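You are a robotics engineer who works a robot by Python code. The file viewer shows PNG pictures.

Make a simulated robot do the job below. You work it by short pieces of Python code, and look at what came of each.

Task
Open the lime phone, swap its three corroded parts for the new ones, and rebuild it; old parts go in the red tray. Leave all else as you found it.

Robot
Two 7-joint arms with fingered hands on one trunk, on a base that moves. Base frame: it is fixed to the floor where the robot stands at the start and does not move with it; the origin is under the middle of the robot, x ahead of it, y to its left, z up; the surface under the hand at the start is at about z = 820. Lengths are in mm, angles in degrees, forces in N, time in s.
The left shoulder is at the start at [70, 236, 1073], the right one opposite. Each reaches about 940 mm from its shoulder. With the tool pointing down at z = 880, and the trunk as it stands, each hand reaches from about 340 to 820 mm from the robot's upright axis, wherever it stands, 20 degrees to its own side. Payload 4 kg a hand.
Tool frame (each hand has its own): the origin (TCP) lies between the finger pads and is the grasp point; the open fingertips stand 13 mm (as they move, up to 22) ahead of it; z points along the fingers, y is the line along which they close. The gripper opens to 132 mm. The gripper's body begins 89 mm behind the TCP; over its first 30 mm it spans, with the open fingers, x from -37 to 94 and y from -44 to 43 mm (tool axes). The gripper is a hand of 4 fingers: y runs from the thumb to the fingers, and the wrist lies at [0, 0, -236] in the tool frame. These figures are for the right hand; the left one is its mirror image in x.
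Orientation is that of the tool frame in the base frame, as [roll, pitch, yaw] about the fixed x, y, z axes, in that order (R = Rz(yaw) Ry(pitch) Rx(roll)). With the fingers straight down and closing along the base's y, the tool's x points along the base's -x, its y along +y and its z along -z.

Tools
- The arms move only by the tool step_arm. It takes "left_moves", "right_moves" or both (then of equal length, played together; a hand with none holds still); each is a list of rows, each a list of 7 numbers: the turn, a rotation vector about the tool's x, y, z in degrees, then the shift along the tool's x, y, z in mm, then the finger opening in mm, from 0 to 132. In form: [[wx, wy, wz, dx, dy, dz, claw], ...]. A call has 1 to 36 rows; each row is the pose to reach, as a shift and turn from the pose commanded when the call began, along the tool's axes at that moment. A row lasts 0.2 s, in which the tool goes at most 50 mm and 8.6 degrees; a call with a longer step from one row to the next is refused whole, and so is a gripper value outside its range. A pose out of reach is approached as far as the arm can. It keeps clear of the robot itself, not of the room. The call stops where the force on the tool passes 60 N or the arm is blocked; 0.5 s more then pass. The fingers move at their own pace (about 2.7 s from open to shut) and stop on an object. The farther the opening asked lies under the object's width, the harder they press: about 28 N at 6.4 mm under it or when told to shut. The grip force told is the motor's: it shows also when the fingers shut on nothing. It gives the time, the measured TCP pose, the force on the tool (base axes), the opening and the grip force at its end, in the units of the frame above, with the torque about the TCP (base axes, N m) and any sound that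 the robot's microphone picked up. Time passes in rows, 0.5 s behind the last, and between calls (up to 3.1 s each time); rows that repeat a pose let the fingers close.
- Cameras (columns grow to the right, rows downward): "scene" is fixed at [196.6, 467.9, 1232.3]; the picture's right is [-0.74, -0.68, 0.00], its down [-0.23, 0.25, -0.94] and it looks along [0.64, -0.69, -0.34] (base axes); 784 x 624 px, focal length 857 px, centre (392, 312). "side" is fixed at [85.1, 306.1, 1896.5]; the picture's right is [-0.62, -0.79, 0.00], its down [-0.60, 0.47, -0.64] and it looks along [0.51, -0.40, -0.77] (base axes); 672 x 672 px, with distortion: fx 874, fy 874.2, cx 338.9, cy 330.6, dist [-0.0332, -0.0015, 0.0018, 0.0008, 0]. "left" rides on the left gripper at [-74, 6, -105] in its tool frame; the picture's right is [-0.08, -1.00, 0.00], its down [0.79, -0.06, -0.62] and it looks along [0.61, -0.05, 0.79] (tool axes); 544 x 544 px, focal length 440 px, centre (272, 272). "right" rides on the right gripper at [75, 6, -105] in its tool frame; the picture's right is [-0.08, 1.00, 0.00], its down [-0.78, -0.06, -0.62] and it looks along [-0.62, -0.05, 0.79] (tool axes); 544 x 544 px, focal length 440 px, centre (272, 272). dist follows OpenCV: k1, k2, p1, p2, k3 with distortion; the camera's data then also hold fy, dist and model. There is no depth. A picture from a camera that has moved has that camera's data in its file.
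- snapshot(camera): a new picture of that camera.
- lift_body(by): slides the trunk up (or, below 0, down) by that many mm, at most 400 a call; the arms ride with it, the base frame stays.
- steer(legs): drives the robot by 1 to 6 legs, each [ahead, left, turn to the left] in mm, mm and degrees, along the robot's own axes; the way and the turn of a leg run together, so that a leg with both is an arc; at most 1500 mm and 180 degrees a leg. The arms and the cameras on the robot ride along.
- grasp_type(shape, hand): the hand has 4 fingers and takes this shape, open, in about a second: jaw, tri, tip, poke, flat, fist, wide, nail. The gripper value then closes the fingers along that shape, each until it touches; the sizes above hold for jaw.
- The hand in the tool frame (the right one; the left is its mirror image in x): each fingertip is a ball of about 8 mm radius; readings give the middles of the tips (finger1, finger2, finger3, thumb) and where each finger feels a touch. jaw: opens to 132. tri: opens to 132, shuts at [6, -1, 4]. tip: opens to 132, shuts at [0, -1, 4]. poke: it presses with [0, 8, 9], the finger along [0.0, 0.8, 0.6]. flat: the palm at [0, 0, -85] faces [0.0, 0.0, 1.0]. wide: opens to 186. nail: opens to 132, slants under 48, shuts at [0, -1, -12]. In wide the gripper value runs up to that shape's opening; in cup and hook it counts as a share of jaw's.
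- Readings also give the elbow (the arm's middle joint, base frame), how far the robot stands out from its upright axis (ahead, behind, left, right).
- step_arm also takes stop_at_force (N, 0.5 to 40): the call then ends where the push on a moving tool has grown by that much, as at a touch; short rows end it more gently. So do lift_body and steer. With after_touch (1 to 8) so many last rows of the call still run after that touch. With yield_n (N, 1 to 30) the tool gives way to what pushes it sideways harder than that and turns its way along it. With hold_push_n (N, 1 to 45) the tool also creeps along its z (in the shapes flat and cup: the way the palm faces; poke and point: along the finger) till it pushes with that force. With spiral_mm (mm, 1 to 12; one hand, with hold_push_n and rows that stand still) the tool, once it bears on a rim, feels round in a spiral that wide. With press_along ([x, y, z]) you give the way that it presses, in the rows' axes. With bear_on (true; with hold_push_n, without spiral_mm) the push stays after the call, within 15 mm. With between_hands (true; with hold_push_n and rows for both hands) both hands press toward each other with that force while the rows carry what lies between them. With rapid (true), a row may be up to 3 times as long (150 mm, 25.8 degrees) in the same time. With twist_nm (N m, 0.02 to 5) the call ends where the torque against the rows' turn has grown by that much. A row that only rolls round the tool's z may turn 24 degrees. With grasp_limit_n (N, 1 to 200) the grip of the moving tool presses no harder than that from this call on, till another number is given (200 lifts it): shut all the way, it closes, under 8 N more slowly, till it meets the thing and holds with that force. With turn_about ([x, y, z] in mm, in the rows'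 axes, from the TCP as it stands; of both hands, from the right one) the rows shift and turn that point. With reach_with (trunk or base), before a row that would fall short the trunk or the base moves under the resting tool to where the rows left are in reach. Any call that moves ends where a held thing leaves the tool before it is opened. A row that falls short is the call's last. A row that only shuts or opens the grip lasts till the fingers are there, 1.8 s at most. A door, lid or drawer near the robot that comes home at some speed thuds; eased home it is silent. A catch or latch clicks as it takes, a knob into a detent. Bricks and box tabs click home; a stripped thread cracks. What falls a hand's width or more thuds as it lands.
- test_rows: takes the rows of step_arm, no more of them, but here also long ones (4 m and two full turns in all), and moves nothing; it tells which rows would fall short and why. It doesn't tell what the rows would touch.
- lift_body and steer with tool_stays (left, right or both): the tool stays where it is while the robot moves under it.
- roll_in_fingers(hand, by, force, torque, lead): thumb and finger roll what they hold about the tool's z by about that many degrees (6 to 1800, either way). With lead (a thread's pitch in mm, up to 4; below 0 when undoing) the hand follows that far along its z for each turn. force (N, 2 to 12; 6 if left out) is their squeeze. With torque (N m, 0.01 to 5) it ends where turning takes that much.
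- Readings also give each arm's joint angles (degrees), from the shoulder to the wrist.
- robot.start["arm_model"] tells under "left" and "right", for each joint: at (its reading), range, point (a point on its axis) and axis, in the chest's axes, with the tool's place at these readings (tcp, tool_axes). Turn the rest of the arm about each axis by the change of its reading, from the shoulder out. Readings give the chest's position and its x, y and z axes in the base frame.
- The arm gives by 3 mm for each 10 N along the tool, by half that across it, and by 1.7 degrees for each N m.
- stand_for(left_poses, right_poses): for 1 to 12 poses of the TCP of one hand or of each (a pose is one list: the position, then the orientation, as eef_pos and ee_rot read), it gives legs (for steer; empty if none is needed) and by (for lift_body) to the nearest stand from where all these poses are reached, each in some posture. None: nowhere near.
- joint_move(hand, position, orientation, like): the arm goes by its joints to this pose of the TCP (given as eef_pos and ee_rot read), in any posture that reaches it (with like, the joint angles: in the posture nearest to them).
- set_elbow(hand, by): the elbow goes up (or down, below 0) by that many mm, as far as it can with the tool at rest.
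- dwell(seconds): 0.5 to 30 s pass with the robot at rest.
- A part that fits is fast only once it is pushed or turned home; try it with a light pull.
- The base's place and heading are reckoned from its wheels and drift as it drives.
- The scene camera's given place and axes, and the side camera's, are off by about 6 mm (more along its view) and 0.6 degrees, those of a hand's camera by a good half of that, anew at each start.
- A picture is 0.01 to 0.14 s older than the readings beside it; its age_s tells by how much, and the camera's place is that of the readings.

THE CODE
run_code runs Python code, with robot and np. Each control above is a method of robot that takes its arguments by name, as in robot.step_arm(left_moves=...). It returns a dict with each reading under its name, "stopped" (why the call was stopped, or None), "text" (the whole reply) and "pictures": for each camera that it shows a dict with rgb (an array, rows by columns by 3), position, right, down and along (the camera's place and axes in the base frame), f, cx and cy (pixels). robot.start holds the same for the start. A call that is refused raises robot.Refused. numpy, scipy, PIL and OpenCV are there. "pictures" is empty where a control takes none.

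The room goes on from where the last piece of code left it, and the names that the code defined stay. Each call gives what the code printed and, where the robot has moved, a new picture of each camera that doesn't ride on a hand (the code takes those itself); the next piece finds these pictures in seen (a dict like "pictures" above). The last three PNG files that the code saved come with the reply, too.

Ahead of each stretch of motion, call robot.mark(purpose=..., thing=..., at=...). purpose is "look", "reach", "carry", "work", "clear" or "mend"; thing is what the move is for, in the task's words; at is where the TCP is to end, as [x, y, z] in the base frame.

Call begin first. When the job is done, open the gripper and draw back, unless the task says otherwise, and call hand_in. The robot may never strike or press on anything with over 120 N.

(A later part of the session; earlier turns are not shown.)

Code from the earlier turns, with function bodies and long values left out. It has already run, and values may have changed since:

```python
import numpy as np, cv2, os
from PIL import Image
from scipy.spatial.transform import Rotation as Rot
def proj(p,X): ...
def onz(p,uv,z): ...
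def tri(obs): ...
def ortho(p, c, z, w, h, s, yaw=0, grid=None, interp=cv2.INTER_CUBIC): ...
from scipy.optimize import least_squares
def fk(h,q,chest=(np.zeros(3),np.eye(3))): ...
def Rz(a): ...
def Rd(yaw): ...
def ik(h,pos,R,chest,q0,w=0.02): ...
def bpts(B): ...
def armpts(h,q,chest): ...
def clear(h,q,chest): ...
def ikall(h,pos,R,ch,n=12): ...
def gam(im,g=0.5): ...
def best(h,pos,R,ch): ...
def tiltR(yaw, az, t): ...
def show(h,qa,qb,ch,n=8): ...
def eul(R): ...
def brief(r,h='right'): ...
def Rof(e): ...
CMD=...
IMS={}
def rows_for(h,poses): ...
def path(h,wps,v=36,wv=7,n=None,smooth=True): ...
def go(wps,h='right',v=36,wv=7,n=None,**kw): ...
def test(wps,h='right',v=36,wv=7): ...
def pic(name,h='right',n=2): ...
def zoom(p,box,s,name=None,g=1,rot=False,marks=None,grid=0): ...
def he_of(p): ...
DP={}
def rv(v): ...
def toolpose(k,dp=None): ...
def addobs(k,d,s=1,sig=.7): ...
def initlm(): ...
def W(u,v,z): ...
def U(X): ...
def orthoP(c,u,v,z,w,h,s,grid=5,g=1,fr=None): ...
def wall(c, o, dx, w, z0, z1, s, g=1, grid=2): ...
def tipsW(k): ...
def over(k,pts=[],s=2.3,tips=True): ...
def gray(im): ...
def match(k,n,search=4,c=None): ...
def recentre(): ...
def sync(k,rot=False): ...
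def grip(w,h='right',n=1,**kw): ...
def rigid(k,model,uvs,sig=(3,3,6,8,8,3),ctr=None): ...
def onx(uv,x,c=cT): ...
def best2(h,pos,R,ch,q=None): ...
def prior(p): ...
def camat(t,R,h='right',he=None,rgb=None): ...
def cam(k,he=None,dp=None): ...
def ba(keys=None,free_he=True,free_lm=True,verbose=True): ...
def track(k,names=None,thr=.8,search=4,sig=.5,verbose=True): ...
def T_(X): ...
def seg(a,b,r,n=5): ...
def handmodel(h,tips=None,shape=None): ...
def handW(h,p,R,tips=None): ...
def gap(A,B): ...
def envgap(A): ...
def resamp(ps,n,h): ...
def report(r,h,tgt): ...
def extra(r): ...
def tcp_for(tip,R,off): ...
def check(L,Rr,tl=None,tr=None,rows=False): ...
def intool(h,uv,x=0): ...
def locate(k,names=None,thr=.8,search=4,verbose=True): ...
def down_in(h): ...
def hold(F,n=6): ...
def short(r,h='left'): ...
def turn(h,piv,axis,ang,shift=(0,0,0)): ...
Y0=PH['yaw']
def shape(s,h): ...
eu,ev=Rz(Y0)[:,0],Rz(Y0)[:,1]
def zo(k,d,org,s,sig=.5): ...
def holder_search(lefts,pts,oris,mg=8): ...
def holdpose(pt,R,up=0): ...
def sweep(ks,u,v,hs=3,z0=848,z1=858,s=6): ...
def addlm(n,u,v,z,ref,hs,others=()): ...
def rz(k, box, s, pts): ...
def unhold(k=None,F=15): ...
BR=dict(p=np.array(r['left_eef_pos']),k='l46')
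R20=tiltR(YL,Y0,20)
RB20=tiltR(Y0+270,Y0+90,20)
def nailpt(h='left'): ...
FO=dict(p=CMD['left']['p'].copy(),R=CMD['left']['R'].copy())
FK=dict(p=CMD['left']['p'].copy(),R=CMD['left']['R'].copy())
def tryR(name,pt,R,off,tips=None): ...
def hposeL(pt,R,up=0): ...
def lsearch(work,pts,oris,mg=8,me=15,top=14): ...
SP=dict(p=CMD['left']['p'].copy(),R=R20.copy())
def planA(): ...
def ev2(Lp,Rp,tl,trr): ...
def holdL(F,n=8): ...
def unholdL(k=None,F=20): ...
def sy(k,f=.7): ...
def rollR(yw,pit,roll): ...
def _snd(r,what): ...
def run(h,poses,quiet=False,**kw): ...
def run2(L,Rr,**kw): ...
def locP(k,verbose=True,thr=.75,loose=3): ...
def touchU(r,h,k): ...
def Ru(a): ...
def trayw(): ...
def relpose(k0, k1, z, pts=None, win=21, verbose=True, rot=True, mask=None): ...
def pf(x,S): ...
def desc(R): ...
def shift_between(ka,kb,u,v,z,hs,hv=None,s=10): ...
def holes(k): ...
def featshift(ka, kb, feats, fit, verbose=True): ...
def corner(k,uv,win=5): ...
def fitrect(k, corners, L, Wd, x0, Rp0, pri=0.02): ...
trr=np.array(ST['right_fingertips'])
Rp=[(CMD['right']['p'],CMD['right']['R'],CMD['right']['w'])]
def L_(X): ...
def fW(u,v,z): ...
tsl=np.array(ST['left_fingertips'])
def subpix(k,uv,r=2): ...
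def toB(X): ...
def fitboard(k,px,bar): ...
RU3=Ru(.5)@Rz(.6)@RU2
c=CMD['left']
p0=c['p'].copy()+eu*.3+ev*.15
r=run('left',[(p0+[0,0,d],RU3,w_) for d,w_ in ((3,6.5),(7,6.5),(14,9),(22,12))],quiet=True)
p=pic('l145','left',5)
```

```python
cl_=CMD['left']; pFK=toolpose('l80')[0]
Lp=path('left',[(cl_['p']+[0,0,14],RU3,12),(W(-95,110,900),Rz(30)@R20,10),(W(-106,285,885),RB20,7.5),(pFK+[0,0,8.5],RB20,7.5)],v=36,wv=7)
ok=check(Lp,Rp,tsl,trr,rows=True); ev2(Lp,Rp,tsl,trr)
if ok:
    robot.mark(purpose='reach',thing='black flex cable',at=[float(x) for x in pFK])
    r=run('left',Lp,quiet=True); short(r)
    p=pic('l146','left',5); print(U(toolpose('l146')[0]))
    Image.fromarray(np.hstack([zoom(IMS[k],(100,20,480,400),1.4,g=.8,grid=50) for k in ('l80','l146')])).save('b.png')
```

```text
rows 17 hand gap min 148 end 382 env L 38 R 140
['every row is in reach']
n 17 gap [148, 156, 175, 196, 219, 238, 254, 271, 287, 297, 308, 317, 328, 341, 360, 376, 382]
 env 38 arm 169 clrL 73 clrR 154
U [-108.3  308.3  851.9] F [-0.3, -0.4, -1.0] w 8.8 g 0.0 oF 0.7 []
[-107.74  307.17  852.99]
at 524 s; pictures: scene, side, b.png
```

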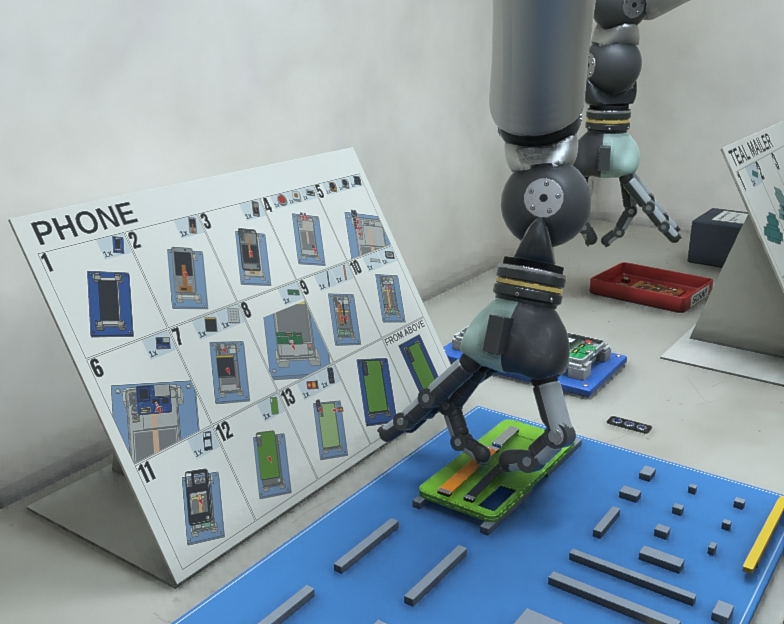

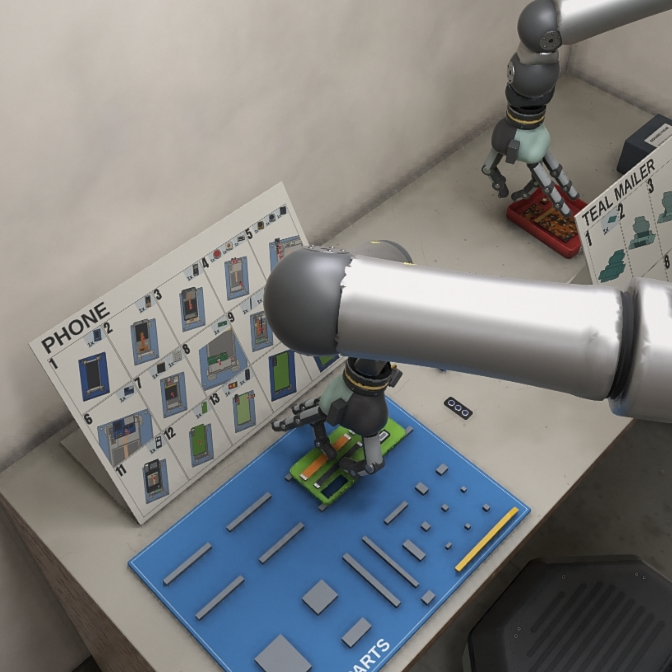

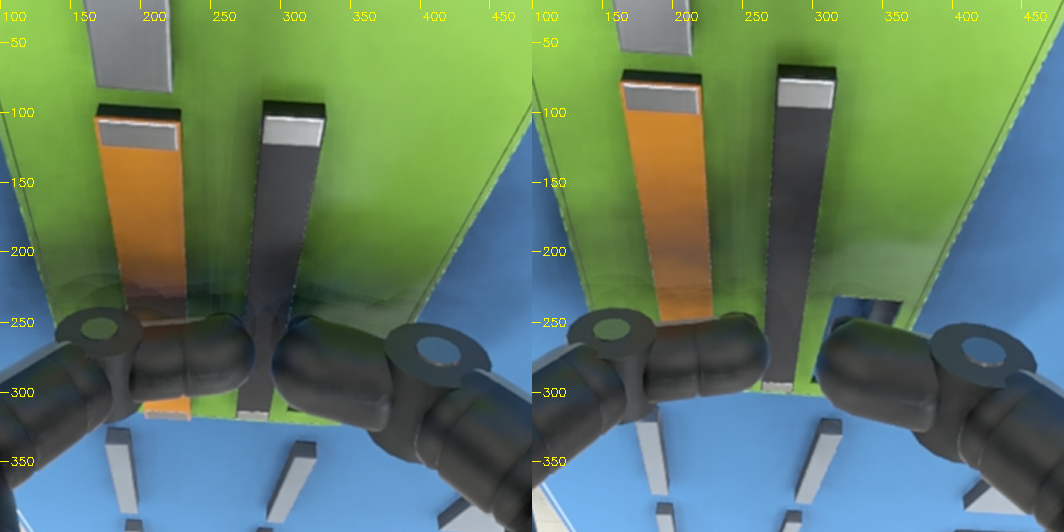

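```python
c80=cam('l80')
for z in (845,846,847,848):
    a,b=U(onz(c80,(310,103),z)),U(onz(c80,(280.5,320),z)); print(z,a.round(1),b.round(1),np.linalg.norm(a-b).round(1))
def ft(c,uv,z,h1,h2): X=U(onz(c,uv,z)); return (X[0],X[1],z,h1,h2)
FC_={'kn':ft(c80,(309,112),846.5,6,4),'on':ft(c80,(198,115),846.5,8,4),'br':ft(c80,(195,80),845.5,7,3),'kf':ft(c80,(280.5,317),846.5,6,6),'of':ft(c80,(219,317),846.5,8,6),'b1':ft(c80,(183,333),835,6,8),'b2':ft(c80,(317,343),835,6,8),'b3':ft(c80,(188,385),835,6,12)}
def multimatch(ka,kb,feats,fit):
    # coarse search first, then the fine one
    X=[];uv=[]
    for n in fit:
        u,v,z,hu,hv=feats[n]; s=5; m_=5
        A=cv2.cvtColor(ortho(cam(kb),W(u,v,0),z,2*hv+2*m_,2*hu+2*m_,s,Y0),cv2.COLOR_RGB2GRAY).astype(np.float32); B=cv2.cvtColor(ortho(cam(ka),W(u,v,0),z,2*hv,2*hu,s,Y0),cv2.COLOR_RGB2GRAY).astype(np.float32)
        _,mx,_,(x,y)=cv2.minMaxLoc(cv2.matchTemplate(A,B,cv2.TM_CCOEFF_NORMED))
        if mx>.7: X.append(W(u,v,z)); uv.append(proj(cam(kb),W(u+m_-y/s,v+m_-x/s,z)))
    d0=DP.get(kb,np.zeros(6)).copy()
    DP[kb]=least_squares(lambda d:np.r_[(np.array([proj(cam(kb,dp=d),x) for x in X])-np.array(uv)).ravel(),(d-d0)[3:]*5,(d-d0)[:3]*.05],d0,loss='soft_l1').x
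    featshift(ka,kb,feats,fit)
    print(kb,'tool',U(toolpose(kb)[0]).round(2),'ref',U(toolpose(ka)[0]).round(2),'rot',Rot.from_matrix(Rz(-Y0)@toolpose(kb)[1]@toolpose(ka)[1].T@Rz(Y0)).as_rotvec(degrees=True).round(2))
multimatch('l80','l146',FC_,['on','br','of','b1','b2','b3'])
```

```text
845 [-106.2  255.8  845. ] [-109.4  352.6  845. ] 96.8
846 [-106.1  255.1  846. ] [-109.2  350.5  846. ] 95.5
847 [-106.   254.3  847. ] [-109.   348.4  847. ] 94.2
848 [-105.9  253.6  848. ] [-108.9  346.4  848. ] 92.9
  kn  [-0.03 -0.38  0.97]
  on * [-0.06 -0.36  0.98]
  br * [ 0.01 -0.49  0.72]
  kf  [-0.15  0.4   0.73]
  of * [1.   0.4  0.05]
  b1 * [0.44 0.04 0.58]
  b2 * [-0.31  0.18  0.84]
  b3 * [0.6  0.62 0.78]
l146 tool [-108.77  306.55  853.9 ] ref [-106.45  307.92  844.47] rot [-0.07  0.28 -0.28]
at 524 s; pictures: none, as the robot has not moved
```

```python
c=CMD['left']; t1=c['p']+Rz(Y0)@np.array([2.3,0,-9.8])
r=run('left',path('left',[(t1+[0,0,4],RB20,6),(t1,RB20,6)],n=7)+[(t1,RB20,6)]*2,quiet=True,stop_at_force=1.2); short(r)
p=pic('l147','left',5)
for n in ('kn','on','br','kf'): FC_[n]=ft(c80,{'kn':(309,112),'on':(198,115),'br':(195,80),'kf':(280.5,317)}[n],846. if n!='br' else 845.,*FC_[n][3:])
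multimatch('l80','l147',FC_,['on','kn','kf','b1','b2','b3'])
Image.fromarray(np.hstack([zoom(IMS[k],(230,220,340,330),4.5,g=.6,grid=10) for k in ('l80','l147')])).save('b.png')
```

```text
L t 526.0 U [-106.1  308.7  841.8] err [-2.   0.5 -1.4] [-0.1 -0.   0.2] F [0.4, 0.2, -0.3] M [-0.04, 0.01, 0.03] w 6.5 g 0.0 q [88, 32, -129, 101, -69, -16, 160] clr 126
   >> left_mean force: [0.04, -0.17, 0.8]
   >> left_touch: [-, [-2.7, 16.0, -4.9], -, -]
   >> right_mean force: [-0.17, 0.1, 0.07]
   >> stopped in row 9 (left hand): the force on the tool changed by as much as was asked; the commanded pose now lies on the row's line, as far along as the tool got
U [-106.1  308.7  841.8] F [0.4, 0.2, -0.3] w 6.5 g 0.0 oF 0.2 ['left_mean force: [0.04, -0.17, 0.8]', 'left_touch: [-, [-2.7, 16.0, -4.9], -, -]', "stopped in row 9 (left hand): the force on the tool changed by as much as was asked; the commanded pose now lies on the row's line, as far along as the tool got"]
  kn * [0.02 0.01 0.98]
  on * [-0.83  1.    0.41]
  br  [-0.26  0.44  0.79]
  kf * [-0.03 -0.09  0.85]
  of  [-0.7   0.62  0.29]
  b1 * [-0.01  0.2   0.94]
  b2 * [-0.07  0.04  0.91]
  b3 * [ 0.14 -0.2   0.75]
l147 tool [-106.72  307.67  842.7 ] ref [-106.45  307.92  844.47] rot [ 0.05  0.14 -0.28]
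at 526 s; pictures: scene, side, b.png
```

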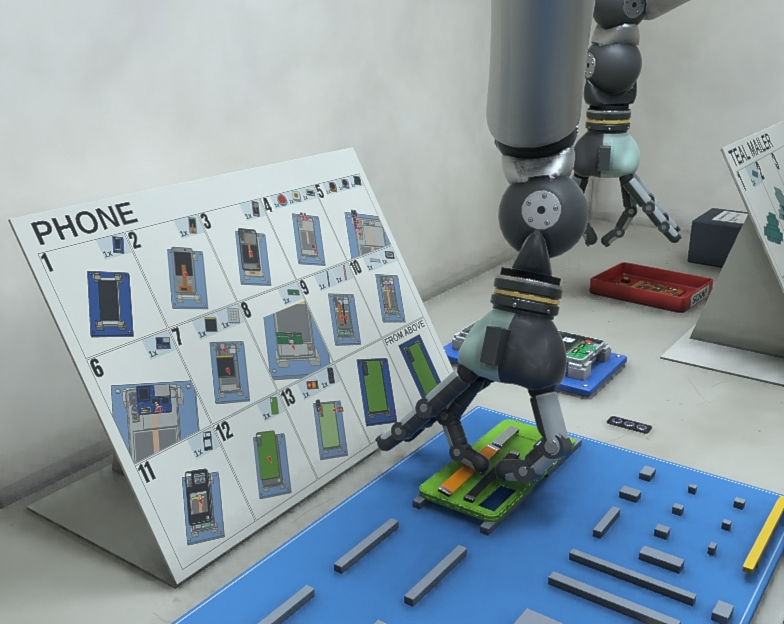

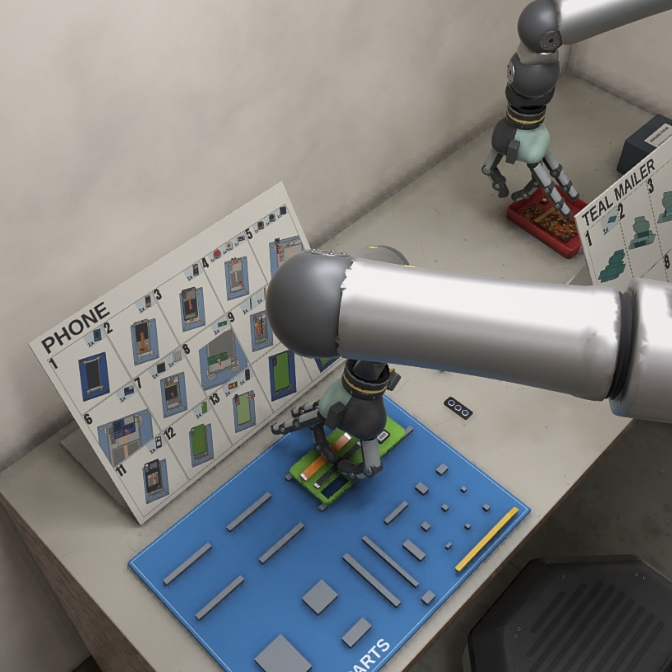

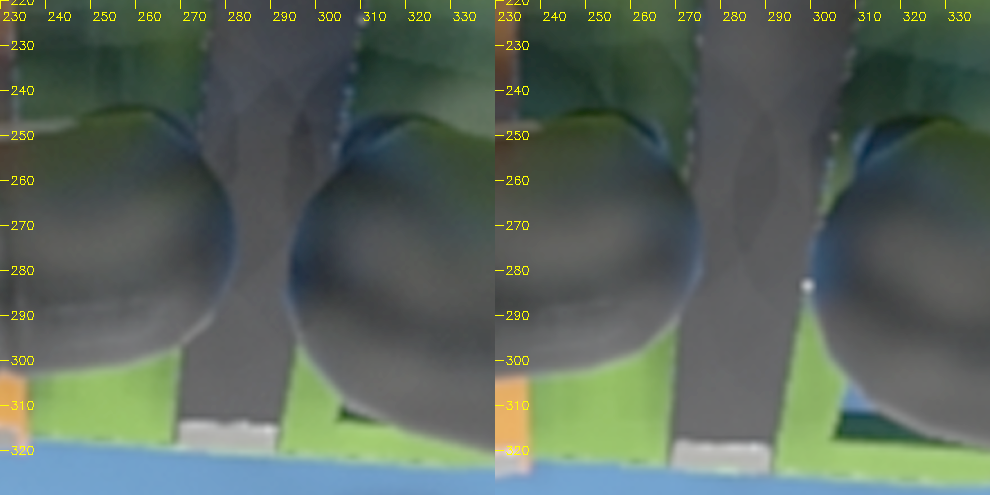

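```python
print(U(CMD['left']['p']))
c=CMD['left']; t1=c['p']+Rz(Y0)@np.array([.2,-1.2,2.0])
r=run('left',[(c['p']+[0,0,1.5],RB20,6),(t1,RB20,6),(t1,RB20,6)],quiet=True); short(r)
p=pic('l148','left',5); multimatch('l80','l148',FC_,['kn','kf','b1','b2','b3'])
tz=U(toolpose('l148')[0])[2]
if 842.6<tz<844.1:
    r=run('left',[(t1,RB20,0)]*5,quiet=True,grasp_limit_n=3); short(r); p=pic('l149','left',5)
    Image.fromarray(np.hstack([zoom(IMS[k],(230,80,350,330),3.6,g=.6,grid=10) for k in ('l148','l149')])).save('b.png')
```

```text
[-106.08  308.73  841.8 ]
U [-107.9  306.1  844.2] F [-0.1, 0.3, -0.3] w 6.8 g 0.0 oF 0.3 []
  kn * [0.06 0.01 0.97]
  on  [0.02 0.03 0.98]
  br  [0.13 0.39 0.81]
  kf * [-0.42  0.    0.87]
  of  [0.22 0.   0.58]
  b1 * [0.26 0.04 0.68]
  b2 * [ 0.08 -0.06  0.9 ]
  b3 * [ 0.4  -0.08  0.77]
l148 tool [-107.62  306.95  845.51] ref [-106.45  307.92  844.47] rot [ 0.04  0.29 -0.23]
at 527 s; pictures: scene, side
```

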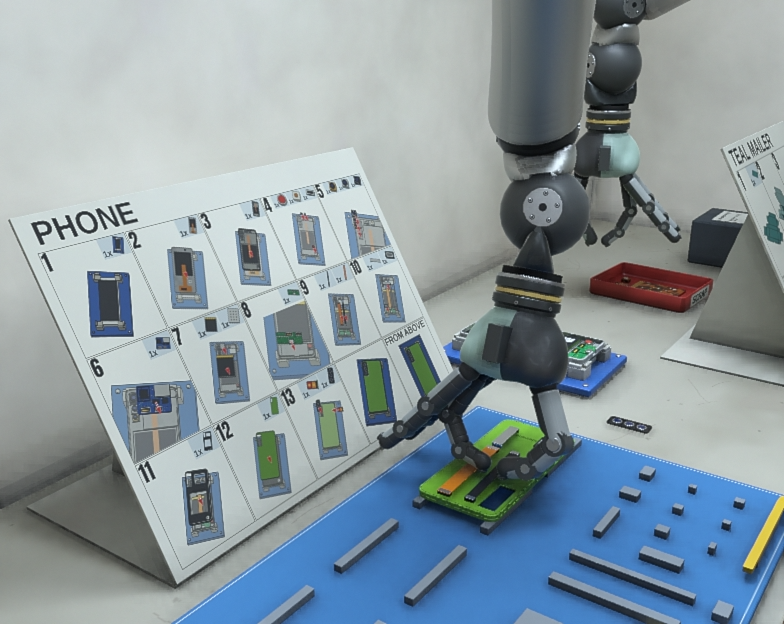

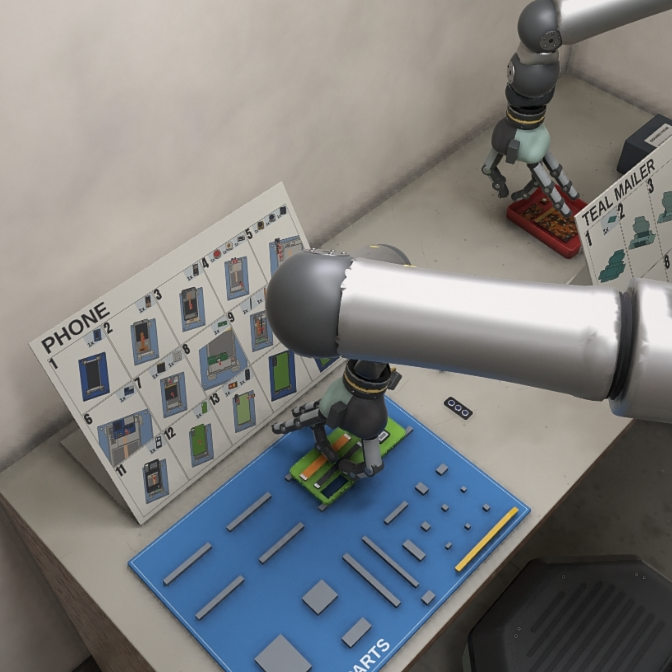

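```python
c=CMD['left']; t1=c['p']+Rz(Y0)@np.array([.9,-.2,-1.6])
r=run('left',[(c['p']+(t1-c['p'])*f,RB20,6) for f in (.5,1,1)],quiet=True); short(r)
p=pic('l148','left',5); DP.pop('l148'); multimatch('l80','l148',FC_,['kn','kf','b1','b2','b3'])
tz=U(toolpose('l148')[0])[2]
if 842.6<tz<844.1:
    r=run('left',[(t1,RB20,0)]*5,quiet=True,grasp_limit_n=3); short(r); p=pic('l149','left',5)
    Image.fromarray(np.hstack([zoom(IMS[k],(230,80,350,330),3.6,g=.6,grid=10) for k in ('l148','l149')])).save('b.png')
```

```text
U [-105.6  304.9  842.5] F [-0.1, 0.1, -0.8] w 6.8 g 0.1 oF 0.0 []
  kn * [0.06 0.02 0.98]
  on  [0.11 0.11 0.97]
  br  [0.16 0.49 0.84]
  kf * [-0.44  0.13  0.83]
  of  [0.24 0.07 0.6 ]
  b1 * [0.2  0.13 0.93]
  b2 * [ 0.04 -0.07  0.93]
  b3 * [ 0.15 -0.89  0.77]
l148 tool [-106.11  306.11  843.59] ref [-106.45  307.92  844.47] rot [-0.04  0.22 -0.19]
U [-105.8  304.9  842.4] F [0.0, -0.4, -0.4] w 2.5 g 2.8 oF 0.6 ['left_mean force: [-0.03, 0.01, 0.09]', 'left_touch: [-, [-3.1, 3.4, -2.6], -, [-1.5, -4.2, -3.3]]']
at 529 s; pictures: scene, side, b.png
```

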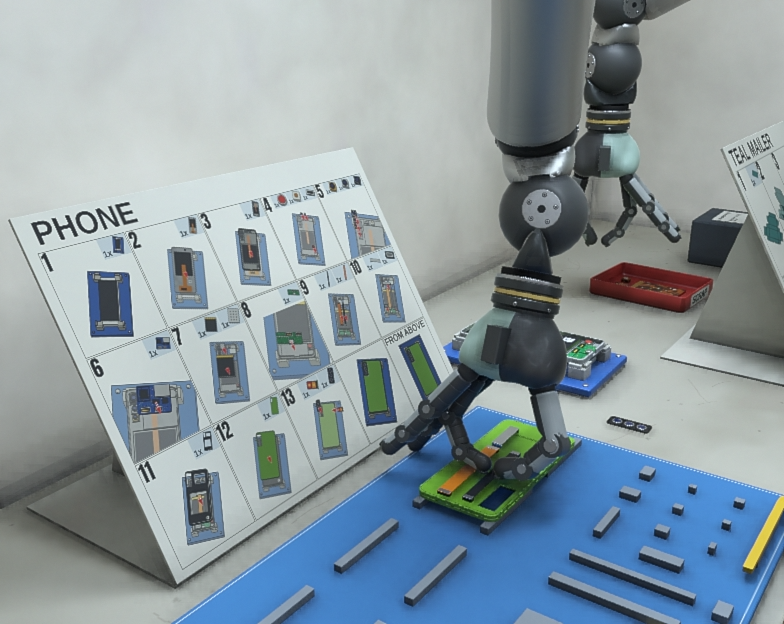

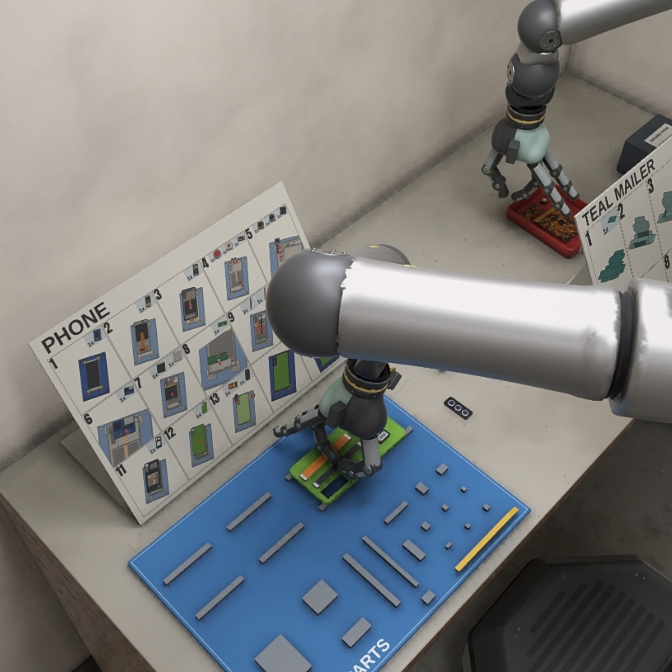

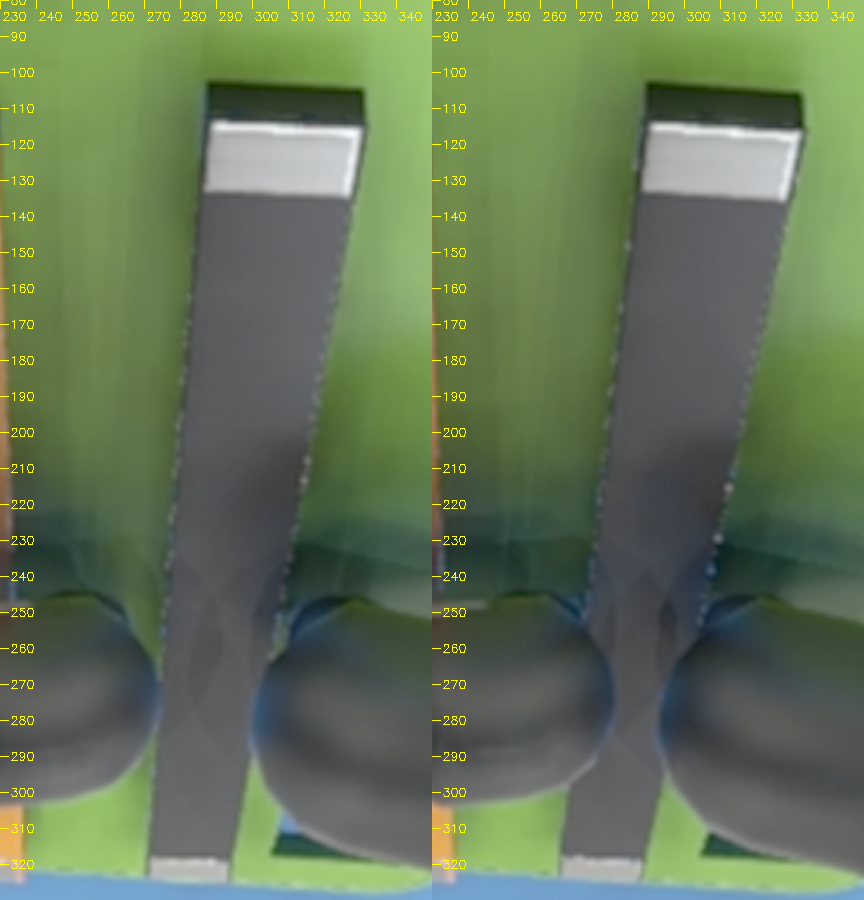

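```python
DP['l149']=DP['l148'].copy(); t9,R9=toolpose('l149'); c9=cam('l149')
pn,pf_=onz(c9,(310,124.5),846.2),onz(c9,(277.3,321.3),846.2); print(U(pn).round(2),U(pf_).round(2),np.linalg.norm(pn-pf_))
KN,KF=R9.T@(pn-t9),R9.T@(pf_-t9); KC=(KN+KF)/2; d_=Rz(-Y0)@R20@(KF-KN); yawK=np.degrees(np.arctan2(d_[1],d_[0])); print(KC,yawK)
RK=Rz(-yawK)@R20; pKh=tcp_for(W(-14.1,-14.85,856.),RK,KC); print(U(pKh))
robot.mark(purpose='carry',thing='black flex cable',at=[float(x) for x in pKh])
p0=CMD['left']['p'].copy(); r=run('left',[(p0+[0,0,d],RB20,0) for d in (1,3,7,13)],quiet=True); short(r)
p=pic('l150','left',3); Image.fromarray(np.hstack([zoom(IMS[k],(230,80,350,330),3.6,g=.6,grid=10) for k in ('l149','l150')])).save('b.png')
Image.fromarray(np.vstack([orthoP(cam('l71'),u,-5,854.9,44,16,18,grid=2,g=.8) for u in (31,-59)])).save('a.png')
```

```text
[-106.74  257.35  846.2 ] [-107.56  347.61  846.2 ] 90.26206276995636
[-2.49 -0.9  -3.72] 0.44569445317161827
[-10.5  -15.78 853.36]
U [-104.1  306.2  854.6] F [0.0, 0.4, 0.0] w 2.5 g 2.8 oF -0.1 ['left_touch: [-, [-3.2, 4.1, -2.7], -, [-2.1, -4.4, -2.4]]']
at 530 s; pictures: scene, side, b.png, a.png
```

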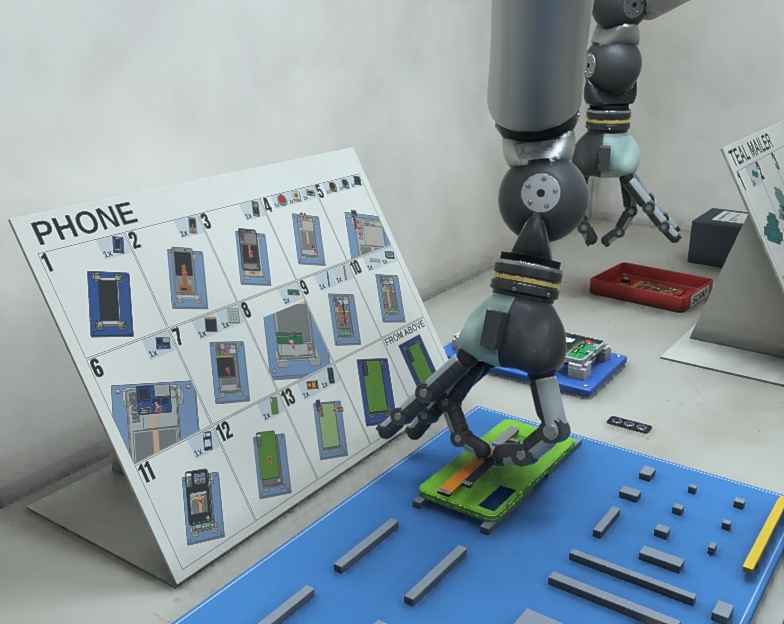

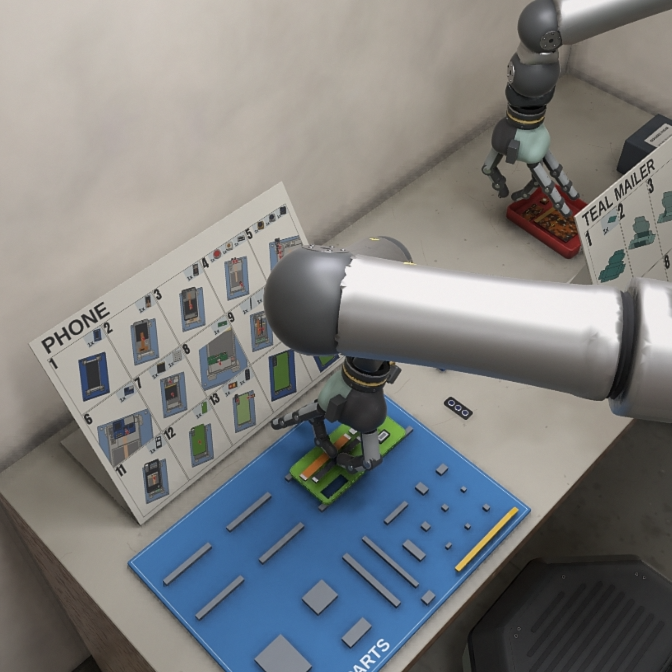

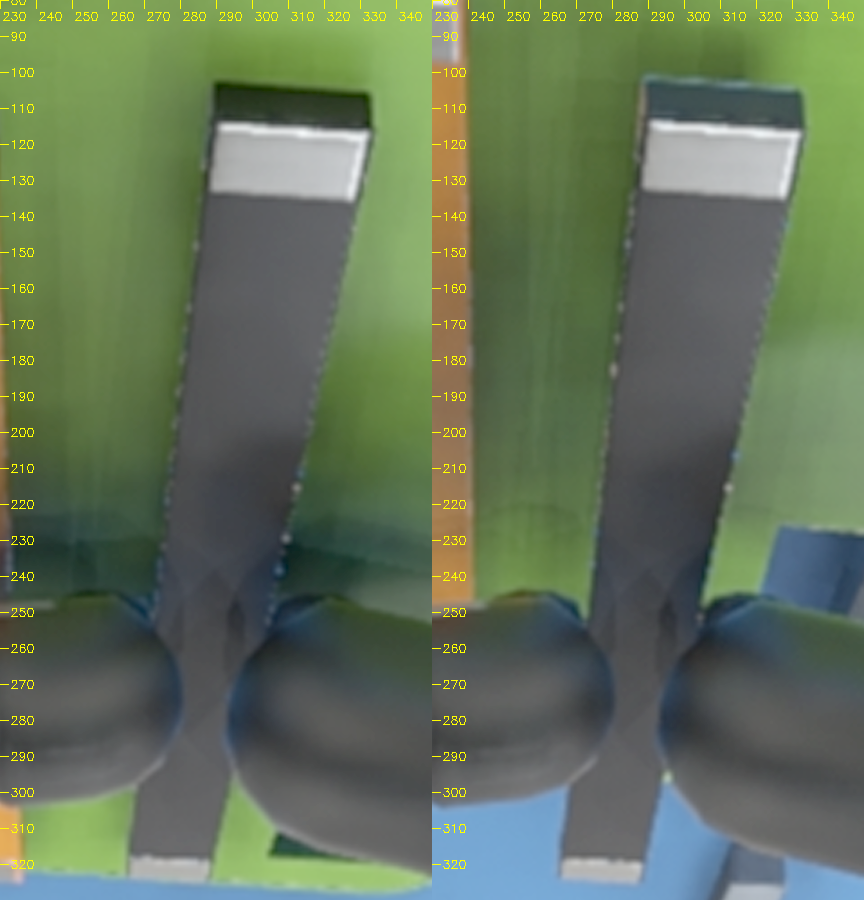

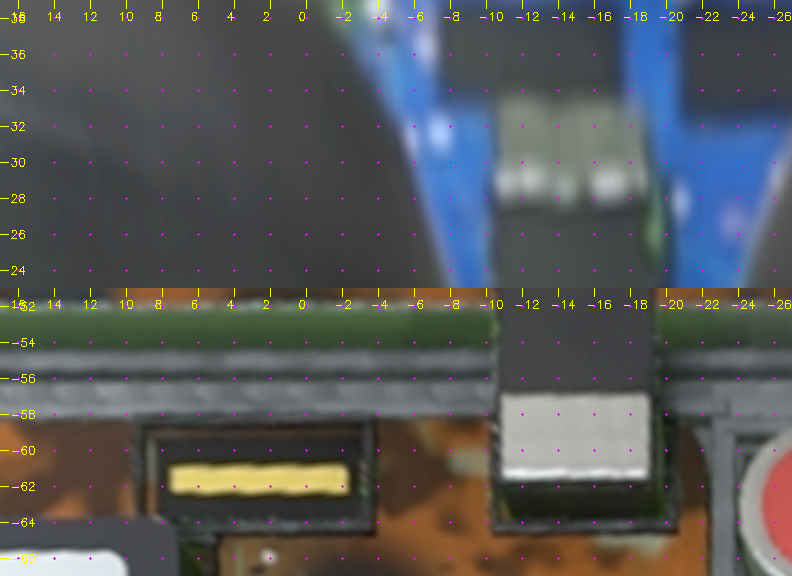

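```python
HK=(np.array([-59.2,-14.95,854.9]),np.array([30.7,-14.7,854.9]))
RK=Rz(-yawK+.15-.25)@R20; pKh=tcp_for(W(-14.25,-14.83,855.9),RK,KC)
cl_=CMD['left']
Lp=path('left',[(cl_['p']+[0,0,22],RB20,0),(W(-85,130,895),Rz(40)@R20,0),(pKh+[0,0,30]+ev*12-eu*8,RK,0),(pKh+[0,0,9],RK,0)],v=30,wv=6)
ok=check(Lp,Rp,tsl,trr,rows=True); ev2(Lp,Rp,tsl,trr)
if ok:
    r=run('left',Lp,quiet=True); short(r)
    p=pic('l151','left',5); t,R=locP('l151',thr=.7)
    Image.fromarray(np.hstack([zoom(IMS[k],(170,20,450,360),1.9,g=.7,grid=20) for k in ('l71','l151')])).save('b.png')
    Image.fromarray(np.hstack([zoom(IMS[k],(230,80,350,330),3.6,g=.6,grid=10) for k in ('l150','l151')])).save('a.png')
    print(U(t+R@KN).round(2),U(t+R@KF).round(2))
```

```text
rows 19 hand gap min 129 end 129 env L 42 R 140
['every row is in reach']
n 19 gap [379, 371, 354, 338, 325, 312, 298, 285, 273, 254, 236, 220, 204, 186, 167, 151, 135, 131, 129]
 env 42 arm 153 clrL 68 clrR 154
U [-11.1 -15.1 862.7] F [-0.6, -0.7, 0.1] w 2.5 g 3.0 oF 0.5 ['left_touch: [-, [-3.3, 4.1, -2.5], -, [-2.0, -5.5, -2.6]]']
l151 FC(-1.3,-0.4)0.92 VB(-0.7,0.2)0.72
l151 [ 0.41  0.05  0.42 -0.01  0.02  0.19] n 2 rms px 0.05 []
  tool U [-10.65 -15.34 863.49] rot err [-0.01  0.18  0.25]
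[-59.37 -14.53 866.23] [ 30.89 -14.29 866.05]
at 535 s; pictures: scene, side, b.png, a.png
```

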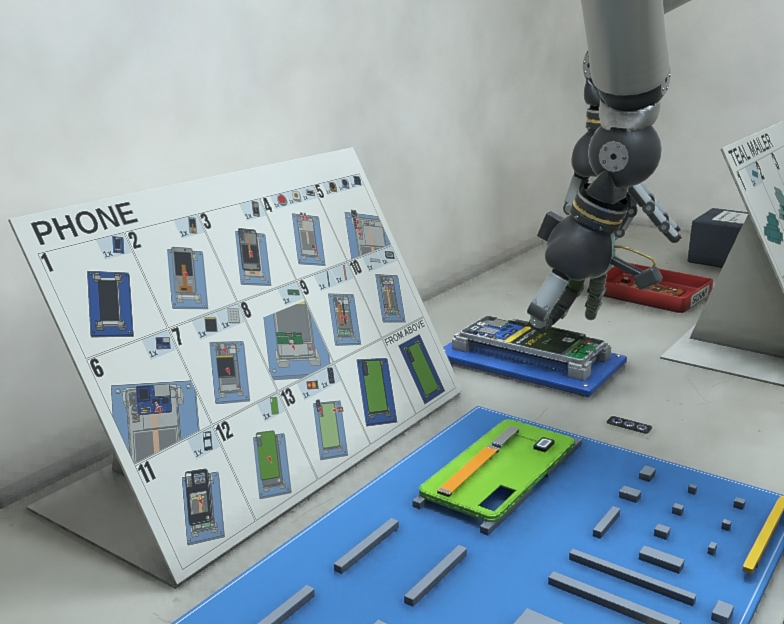

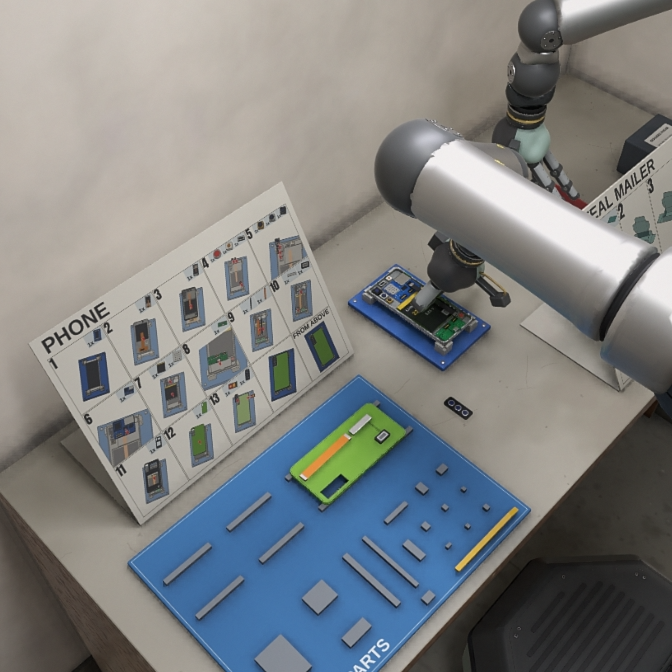

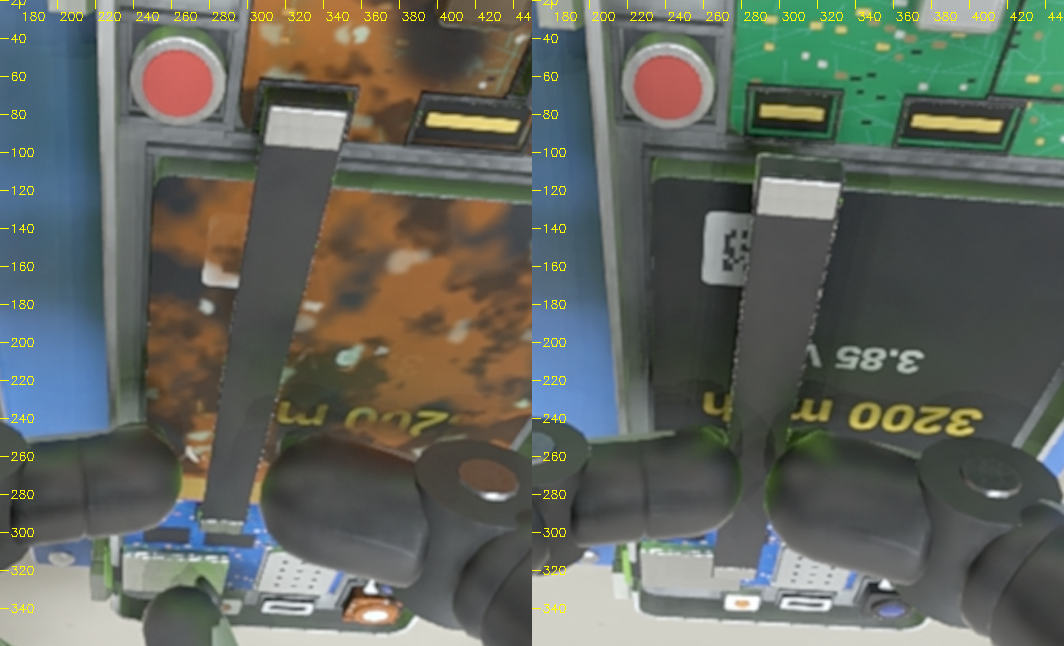

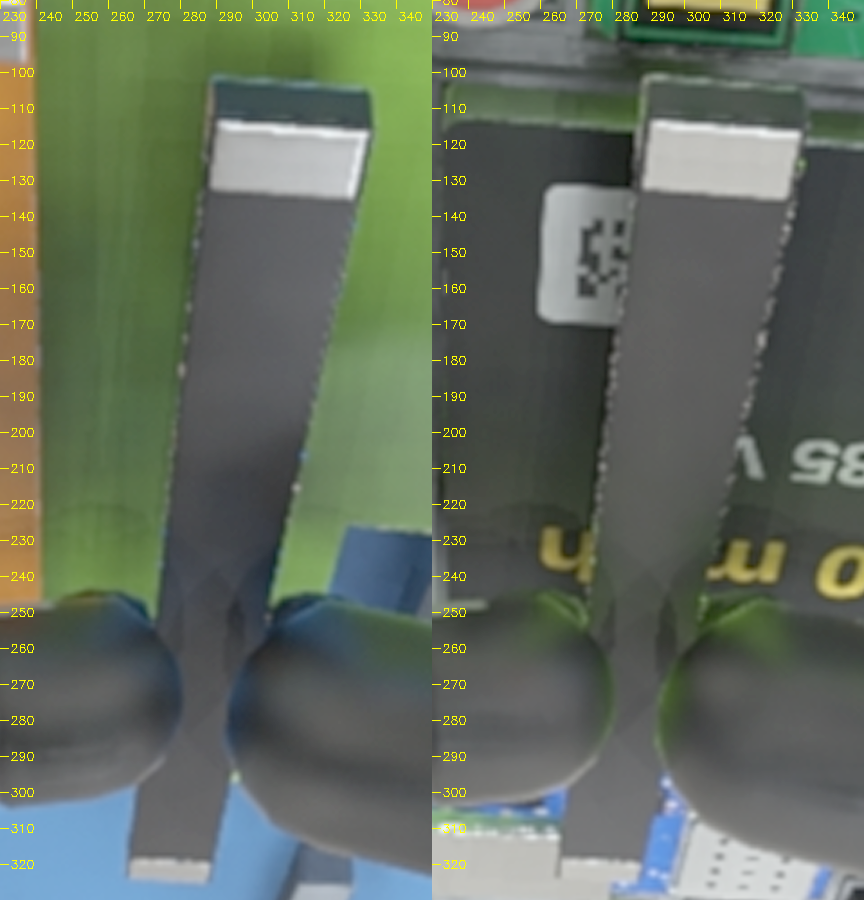

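```python
FF={'vb':(-61.8,-29.2,853.6,5.5,5.5),'ko':(-59.4,4.2,852.4,2.0,6),'rimc':(-53,-31.5,851.3,2.5,2.5),'ep':(75,5.8,852.8,5,7),'holes':(58,4,852.75,6,7),'simc':(49,-33,854.2,4,4),'wallL':(77,31,855.4,3.5,4)}
def refit(ka,kb,feats,fit,thr=.7,verbose=False):
    for it in range(3):
        X=[];uv=[];nm=[]
        for n in fit:
            u,v,z,hu,hv=feats[n]; d=shift_between(ka,kb,u,v,z,hu,hv,s=12)
            if d[2]>thr and max(abs(d[:2]))<.99: X.append(W(u,v,z)); uv.append(proj(cam(kb),W(u+d[0],v+d[1],z))); nm.append((n,d))
        d0=DP.get(kb,np.zeros(6)).copy()
        if it==0: dpri=d0.copy()
        DP[kb]=least_squares(lambda d:np.r_[(np.array([proj(cam(kb,dp=d),x) for x in X])-np.array(uv)).ravel(),(d-dpri)[3:]*[1.5,1.5,.5],(d-dpri)[:3]*.05],d0).x
    if verbose: print(nm)
    return toolpose(kb)
t,R=refit('l71','l151',FF,list(FF),verbose=True); a,b=U(t+R@KN),U(t+R@KF); print(a.round(2),b.round(2),DP['l151'].round(2))
e=(HK[0]+HK[1])/2-(a+b)/2; dy=np.degrees(((HK[1]-HK[0])[1]-(b-a)[1])/90); print(e,dy)
c=CMD['left']; RK=Rz(dy)@RK; t1=c['p']+Rz(Y0)@np.array([e[0],e[1],e[2]+3.6])
r=run('left',path('left',[(t1+[0,0,3],RK,0),(t1,RK,0)],n=5)+[(t1,RK,0)]*2,quiet=True,stop_at_force=1.2); short(r)
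p=pic('l152','left',5); locP('l152',thr=.7,verbose=False); t,R=refit('l71','l152',FF,list(FF),verbose=True); a,b=U(t+R@KN),U(t+R@KF); print(a.round(2),b.round(2),DP['l152'].round(2))
Image.fromarray(np.vstack([zoom(p,(250,80,370,150),8,g=.7,grid=10),zoom(p,(230,290,350,345),8,g=.7,grid=10)])).save('a.png')
```

```text
[('vb', array([ 0.02, -0.09,  0.92])), ('ko', array([-0.02, -0.01,  0.95])), ('rimc', array([-0.  ,  0.12,  0.84])), ('ep', array([0.09, 0.02, 0.94])), ('holes', array([-0.06, -0.  ,  0.9 ])), ('simc', array([ 0.03, -0.07,  0.84]))]
[-59.29 -14.64 866.21] [ 30.97 -14.26 865.86] [ 0.5   0.03  0.31 -0.01  0.13  0.28]
[ -0.09  -0.37 -11.14] -0.0787659077604945
U [-10.3 -17.2 855.7] F [-0.4, -0.9, 0.2] w 2.5 g 3.3 oF 0.1 ['left_mean force: [-0.15, -0.17, -0.33]', 'left_touch: [-, [-3.5, 3.3, -3.3], -, [-1.5, -4.5, -2.0]]']
[('vb', array([-0.03,  0.02,  0.92])), ('ko', array([ 0.09, -0.  ,  0.97])), ('rimc', array([-0.08,  0.02,  0.95])), ('ep', array([ 0.16, -0.27,  0.93])), ('holes', array([ 0.11, -0.27,  0.86])), ('simc', array([ 0.42, -0.09,  0.8 ])), ('wallL', array([-0.84,  0.46,  0.74]))]
[-57.45 -16.3  858.97] [ 32.81 -16.22 858.71] [ 1.65 -0.07  0.23  0.13  0.1   0.09]
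at 536 s; pictures: scene, side, a.png
```

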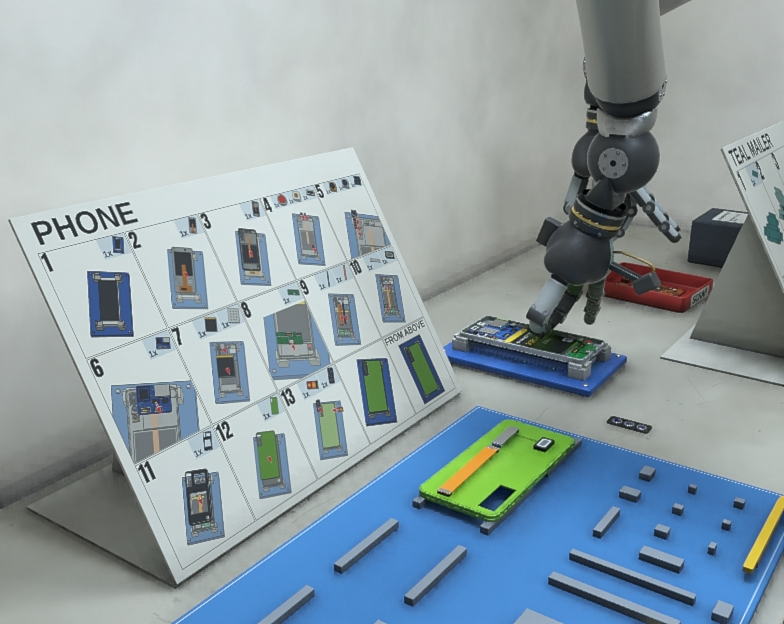

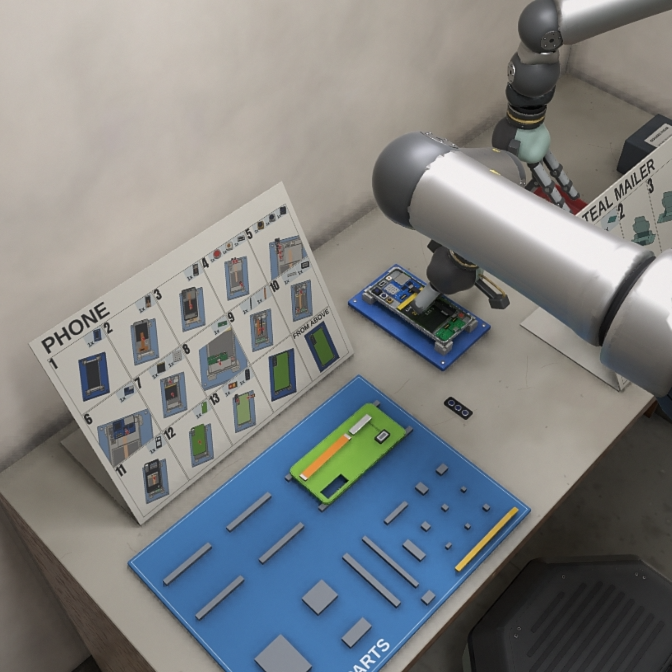

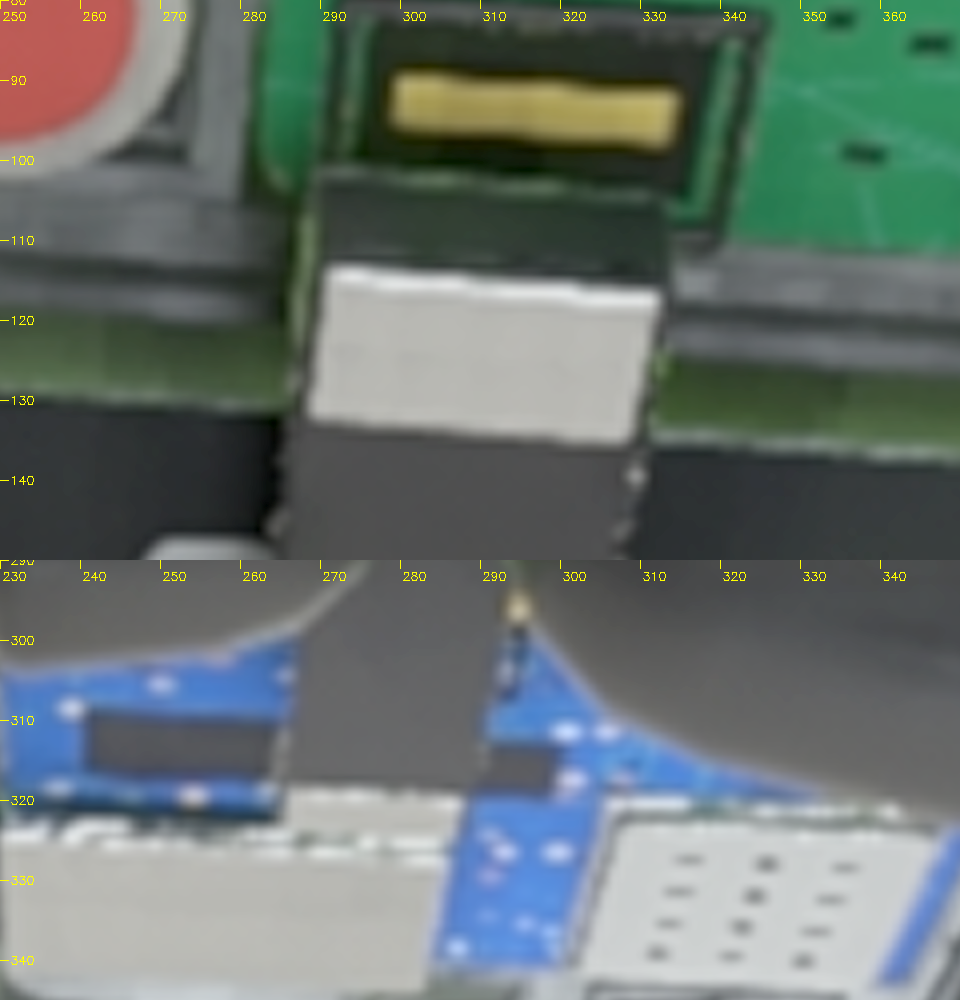

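```python
def flexpose(k,ref,H,N_,F_):
    pic(k,'left',5); locP(k,thr=.7,verbose=False); t,R=refit(ref,k,FF,[n for n in FF if n!='wallL']); a,b=U(t+R@N_),U(t+R@F_)
    e=(H[0]+H[1])/2-(a+b)/2; dy=np.degrees(((H[1]-H[0])[1]-(b-a)[1])/90); print(k,a.round(2),b.round(2),'to go',e.round(2),'yaw %.2f'%dy); return e,dy
e=(HK[0]+HK[1])/2-(a+b)/2
c=CMD['left']; RK=Rz(.1)@RK; t1=c['p']+Rz(Y0)@np.array([e[0],e[1],-1.3])
r=run('left',path('left',[(t1,RK,0)],n=3)+[(t1,RK,0)]*2,quiet=True,stop_at_force=1.2); short(r)
e,dy=flexpose('l153','l71',HK,KN,KF); p=IMS['l153']
Image.fromarray(np.vstack([zoom(p,(250,80,370,150),8,g=.7,grid=10),zoom(p,(230,290,350,345),8,g=.7,grid=10)])).save('a.png')
```

```text
U [-11.2 -15.2 853.7] F [-0.6, -0.8, 0.0] w 2.3 g 2.8 oF -0.6 ['left_mean force: [0.06, -0.25, 0.21]', 'left_touch: [-, [-2.8, 4.5, -2.6], -, [-3.2, -4.3, -3.6]]']
l153 [-60.04 -14.55 857.23] [ 30.22 -14.48 856.99] to go [ 0.66 -0.31 -2.21] yaw 0.11
at 538 s; pictures: scene, side, a.png
```

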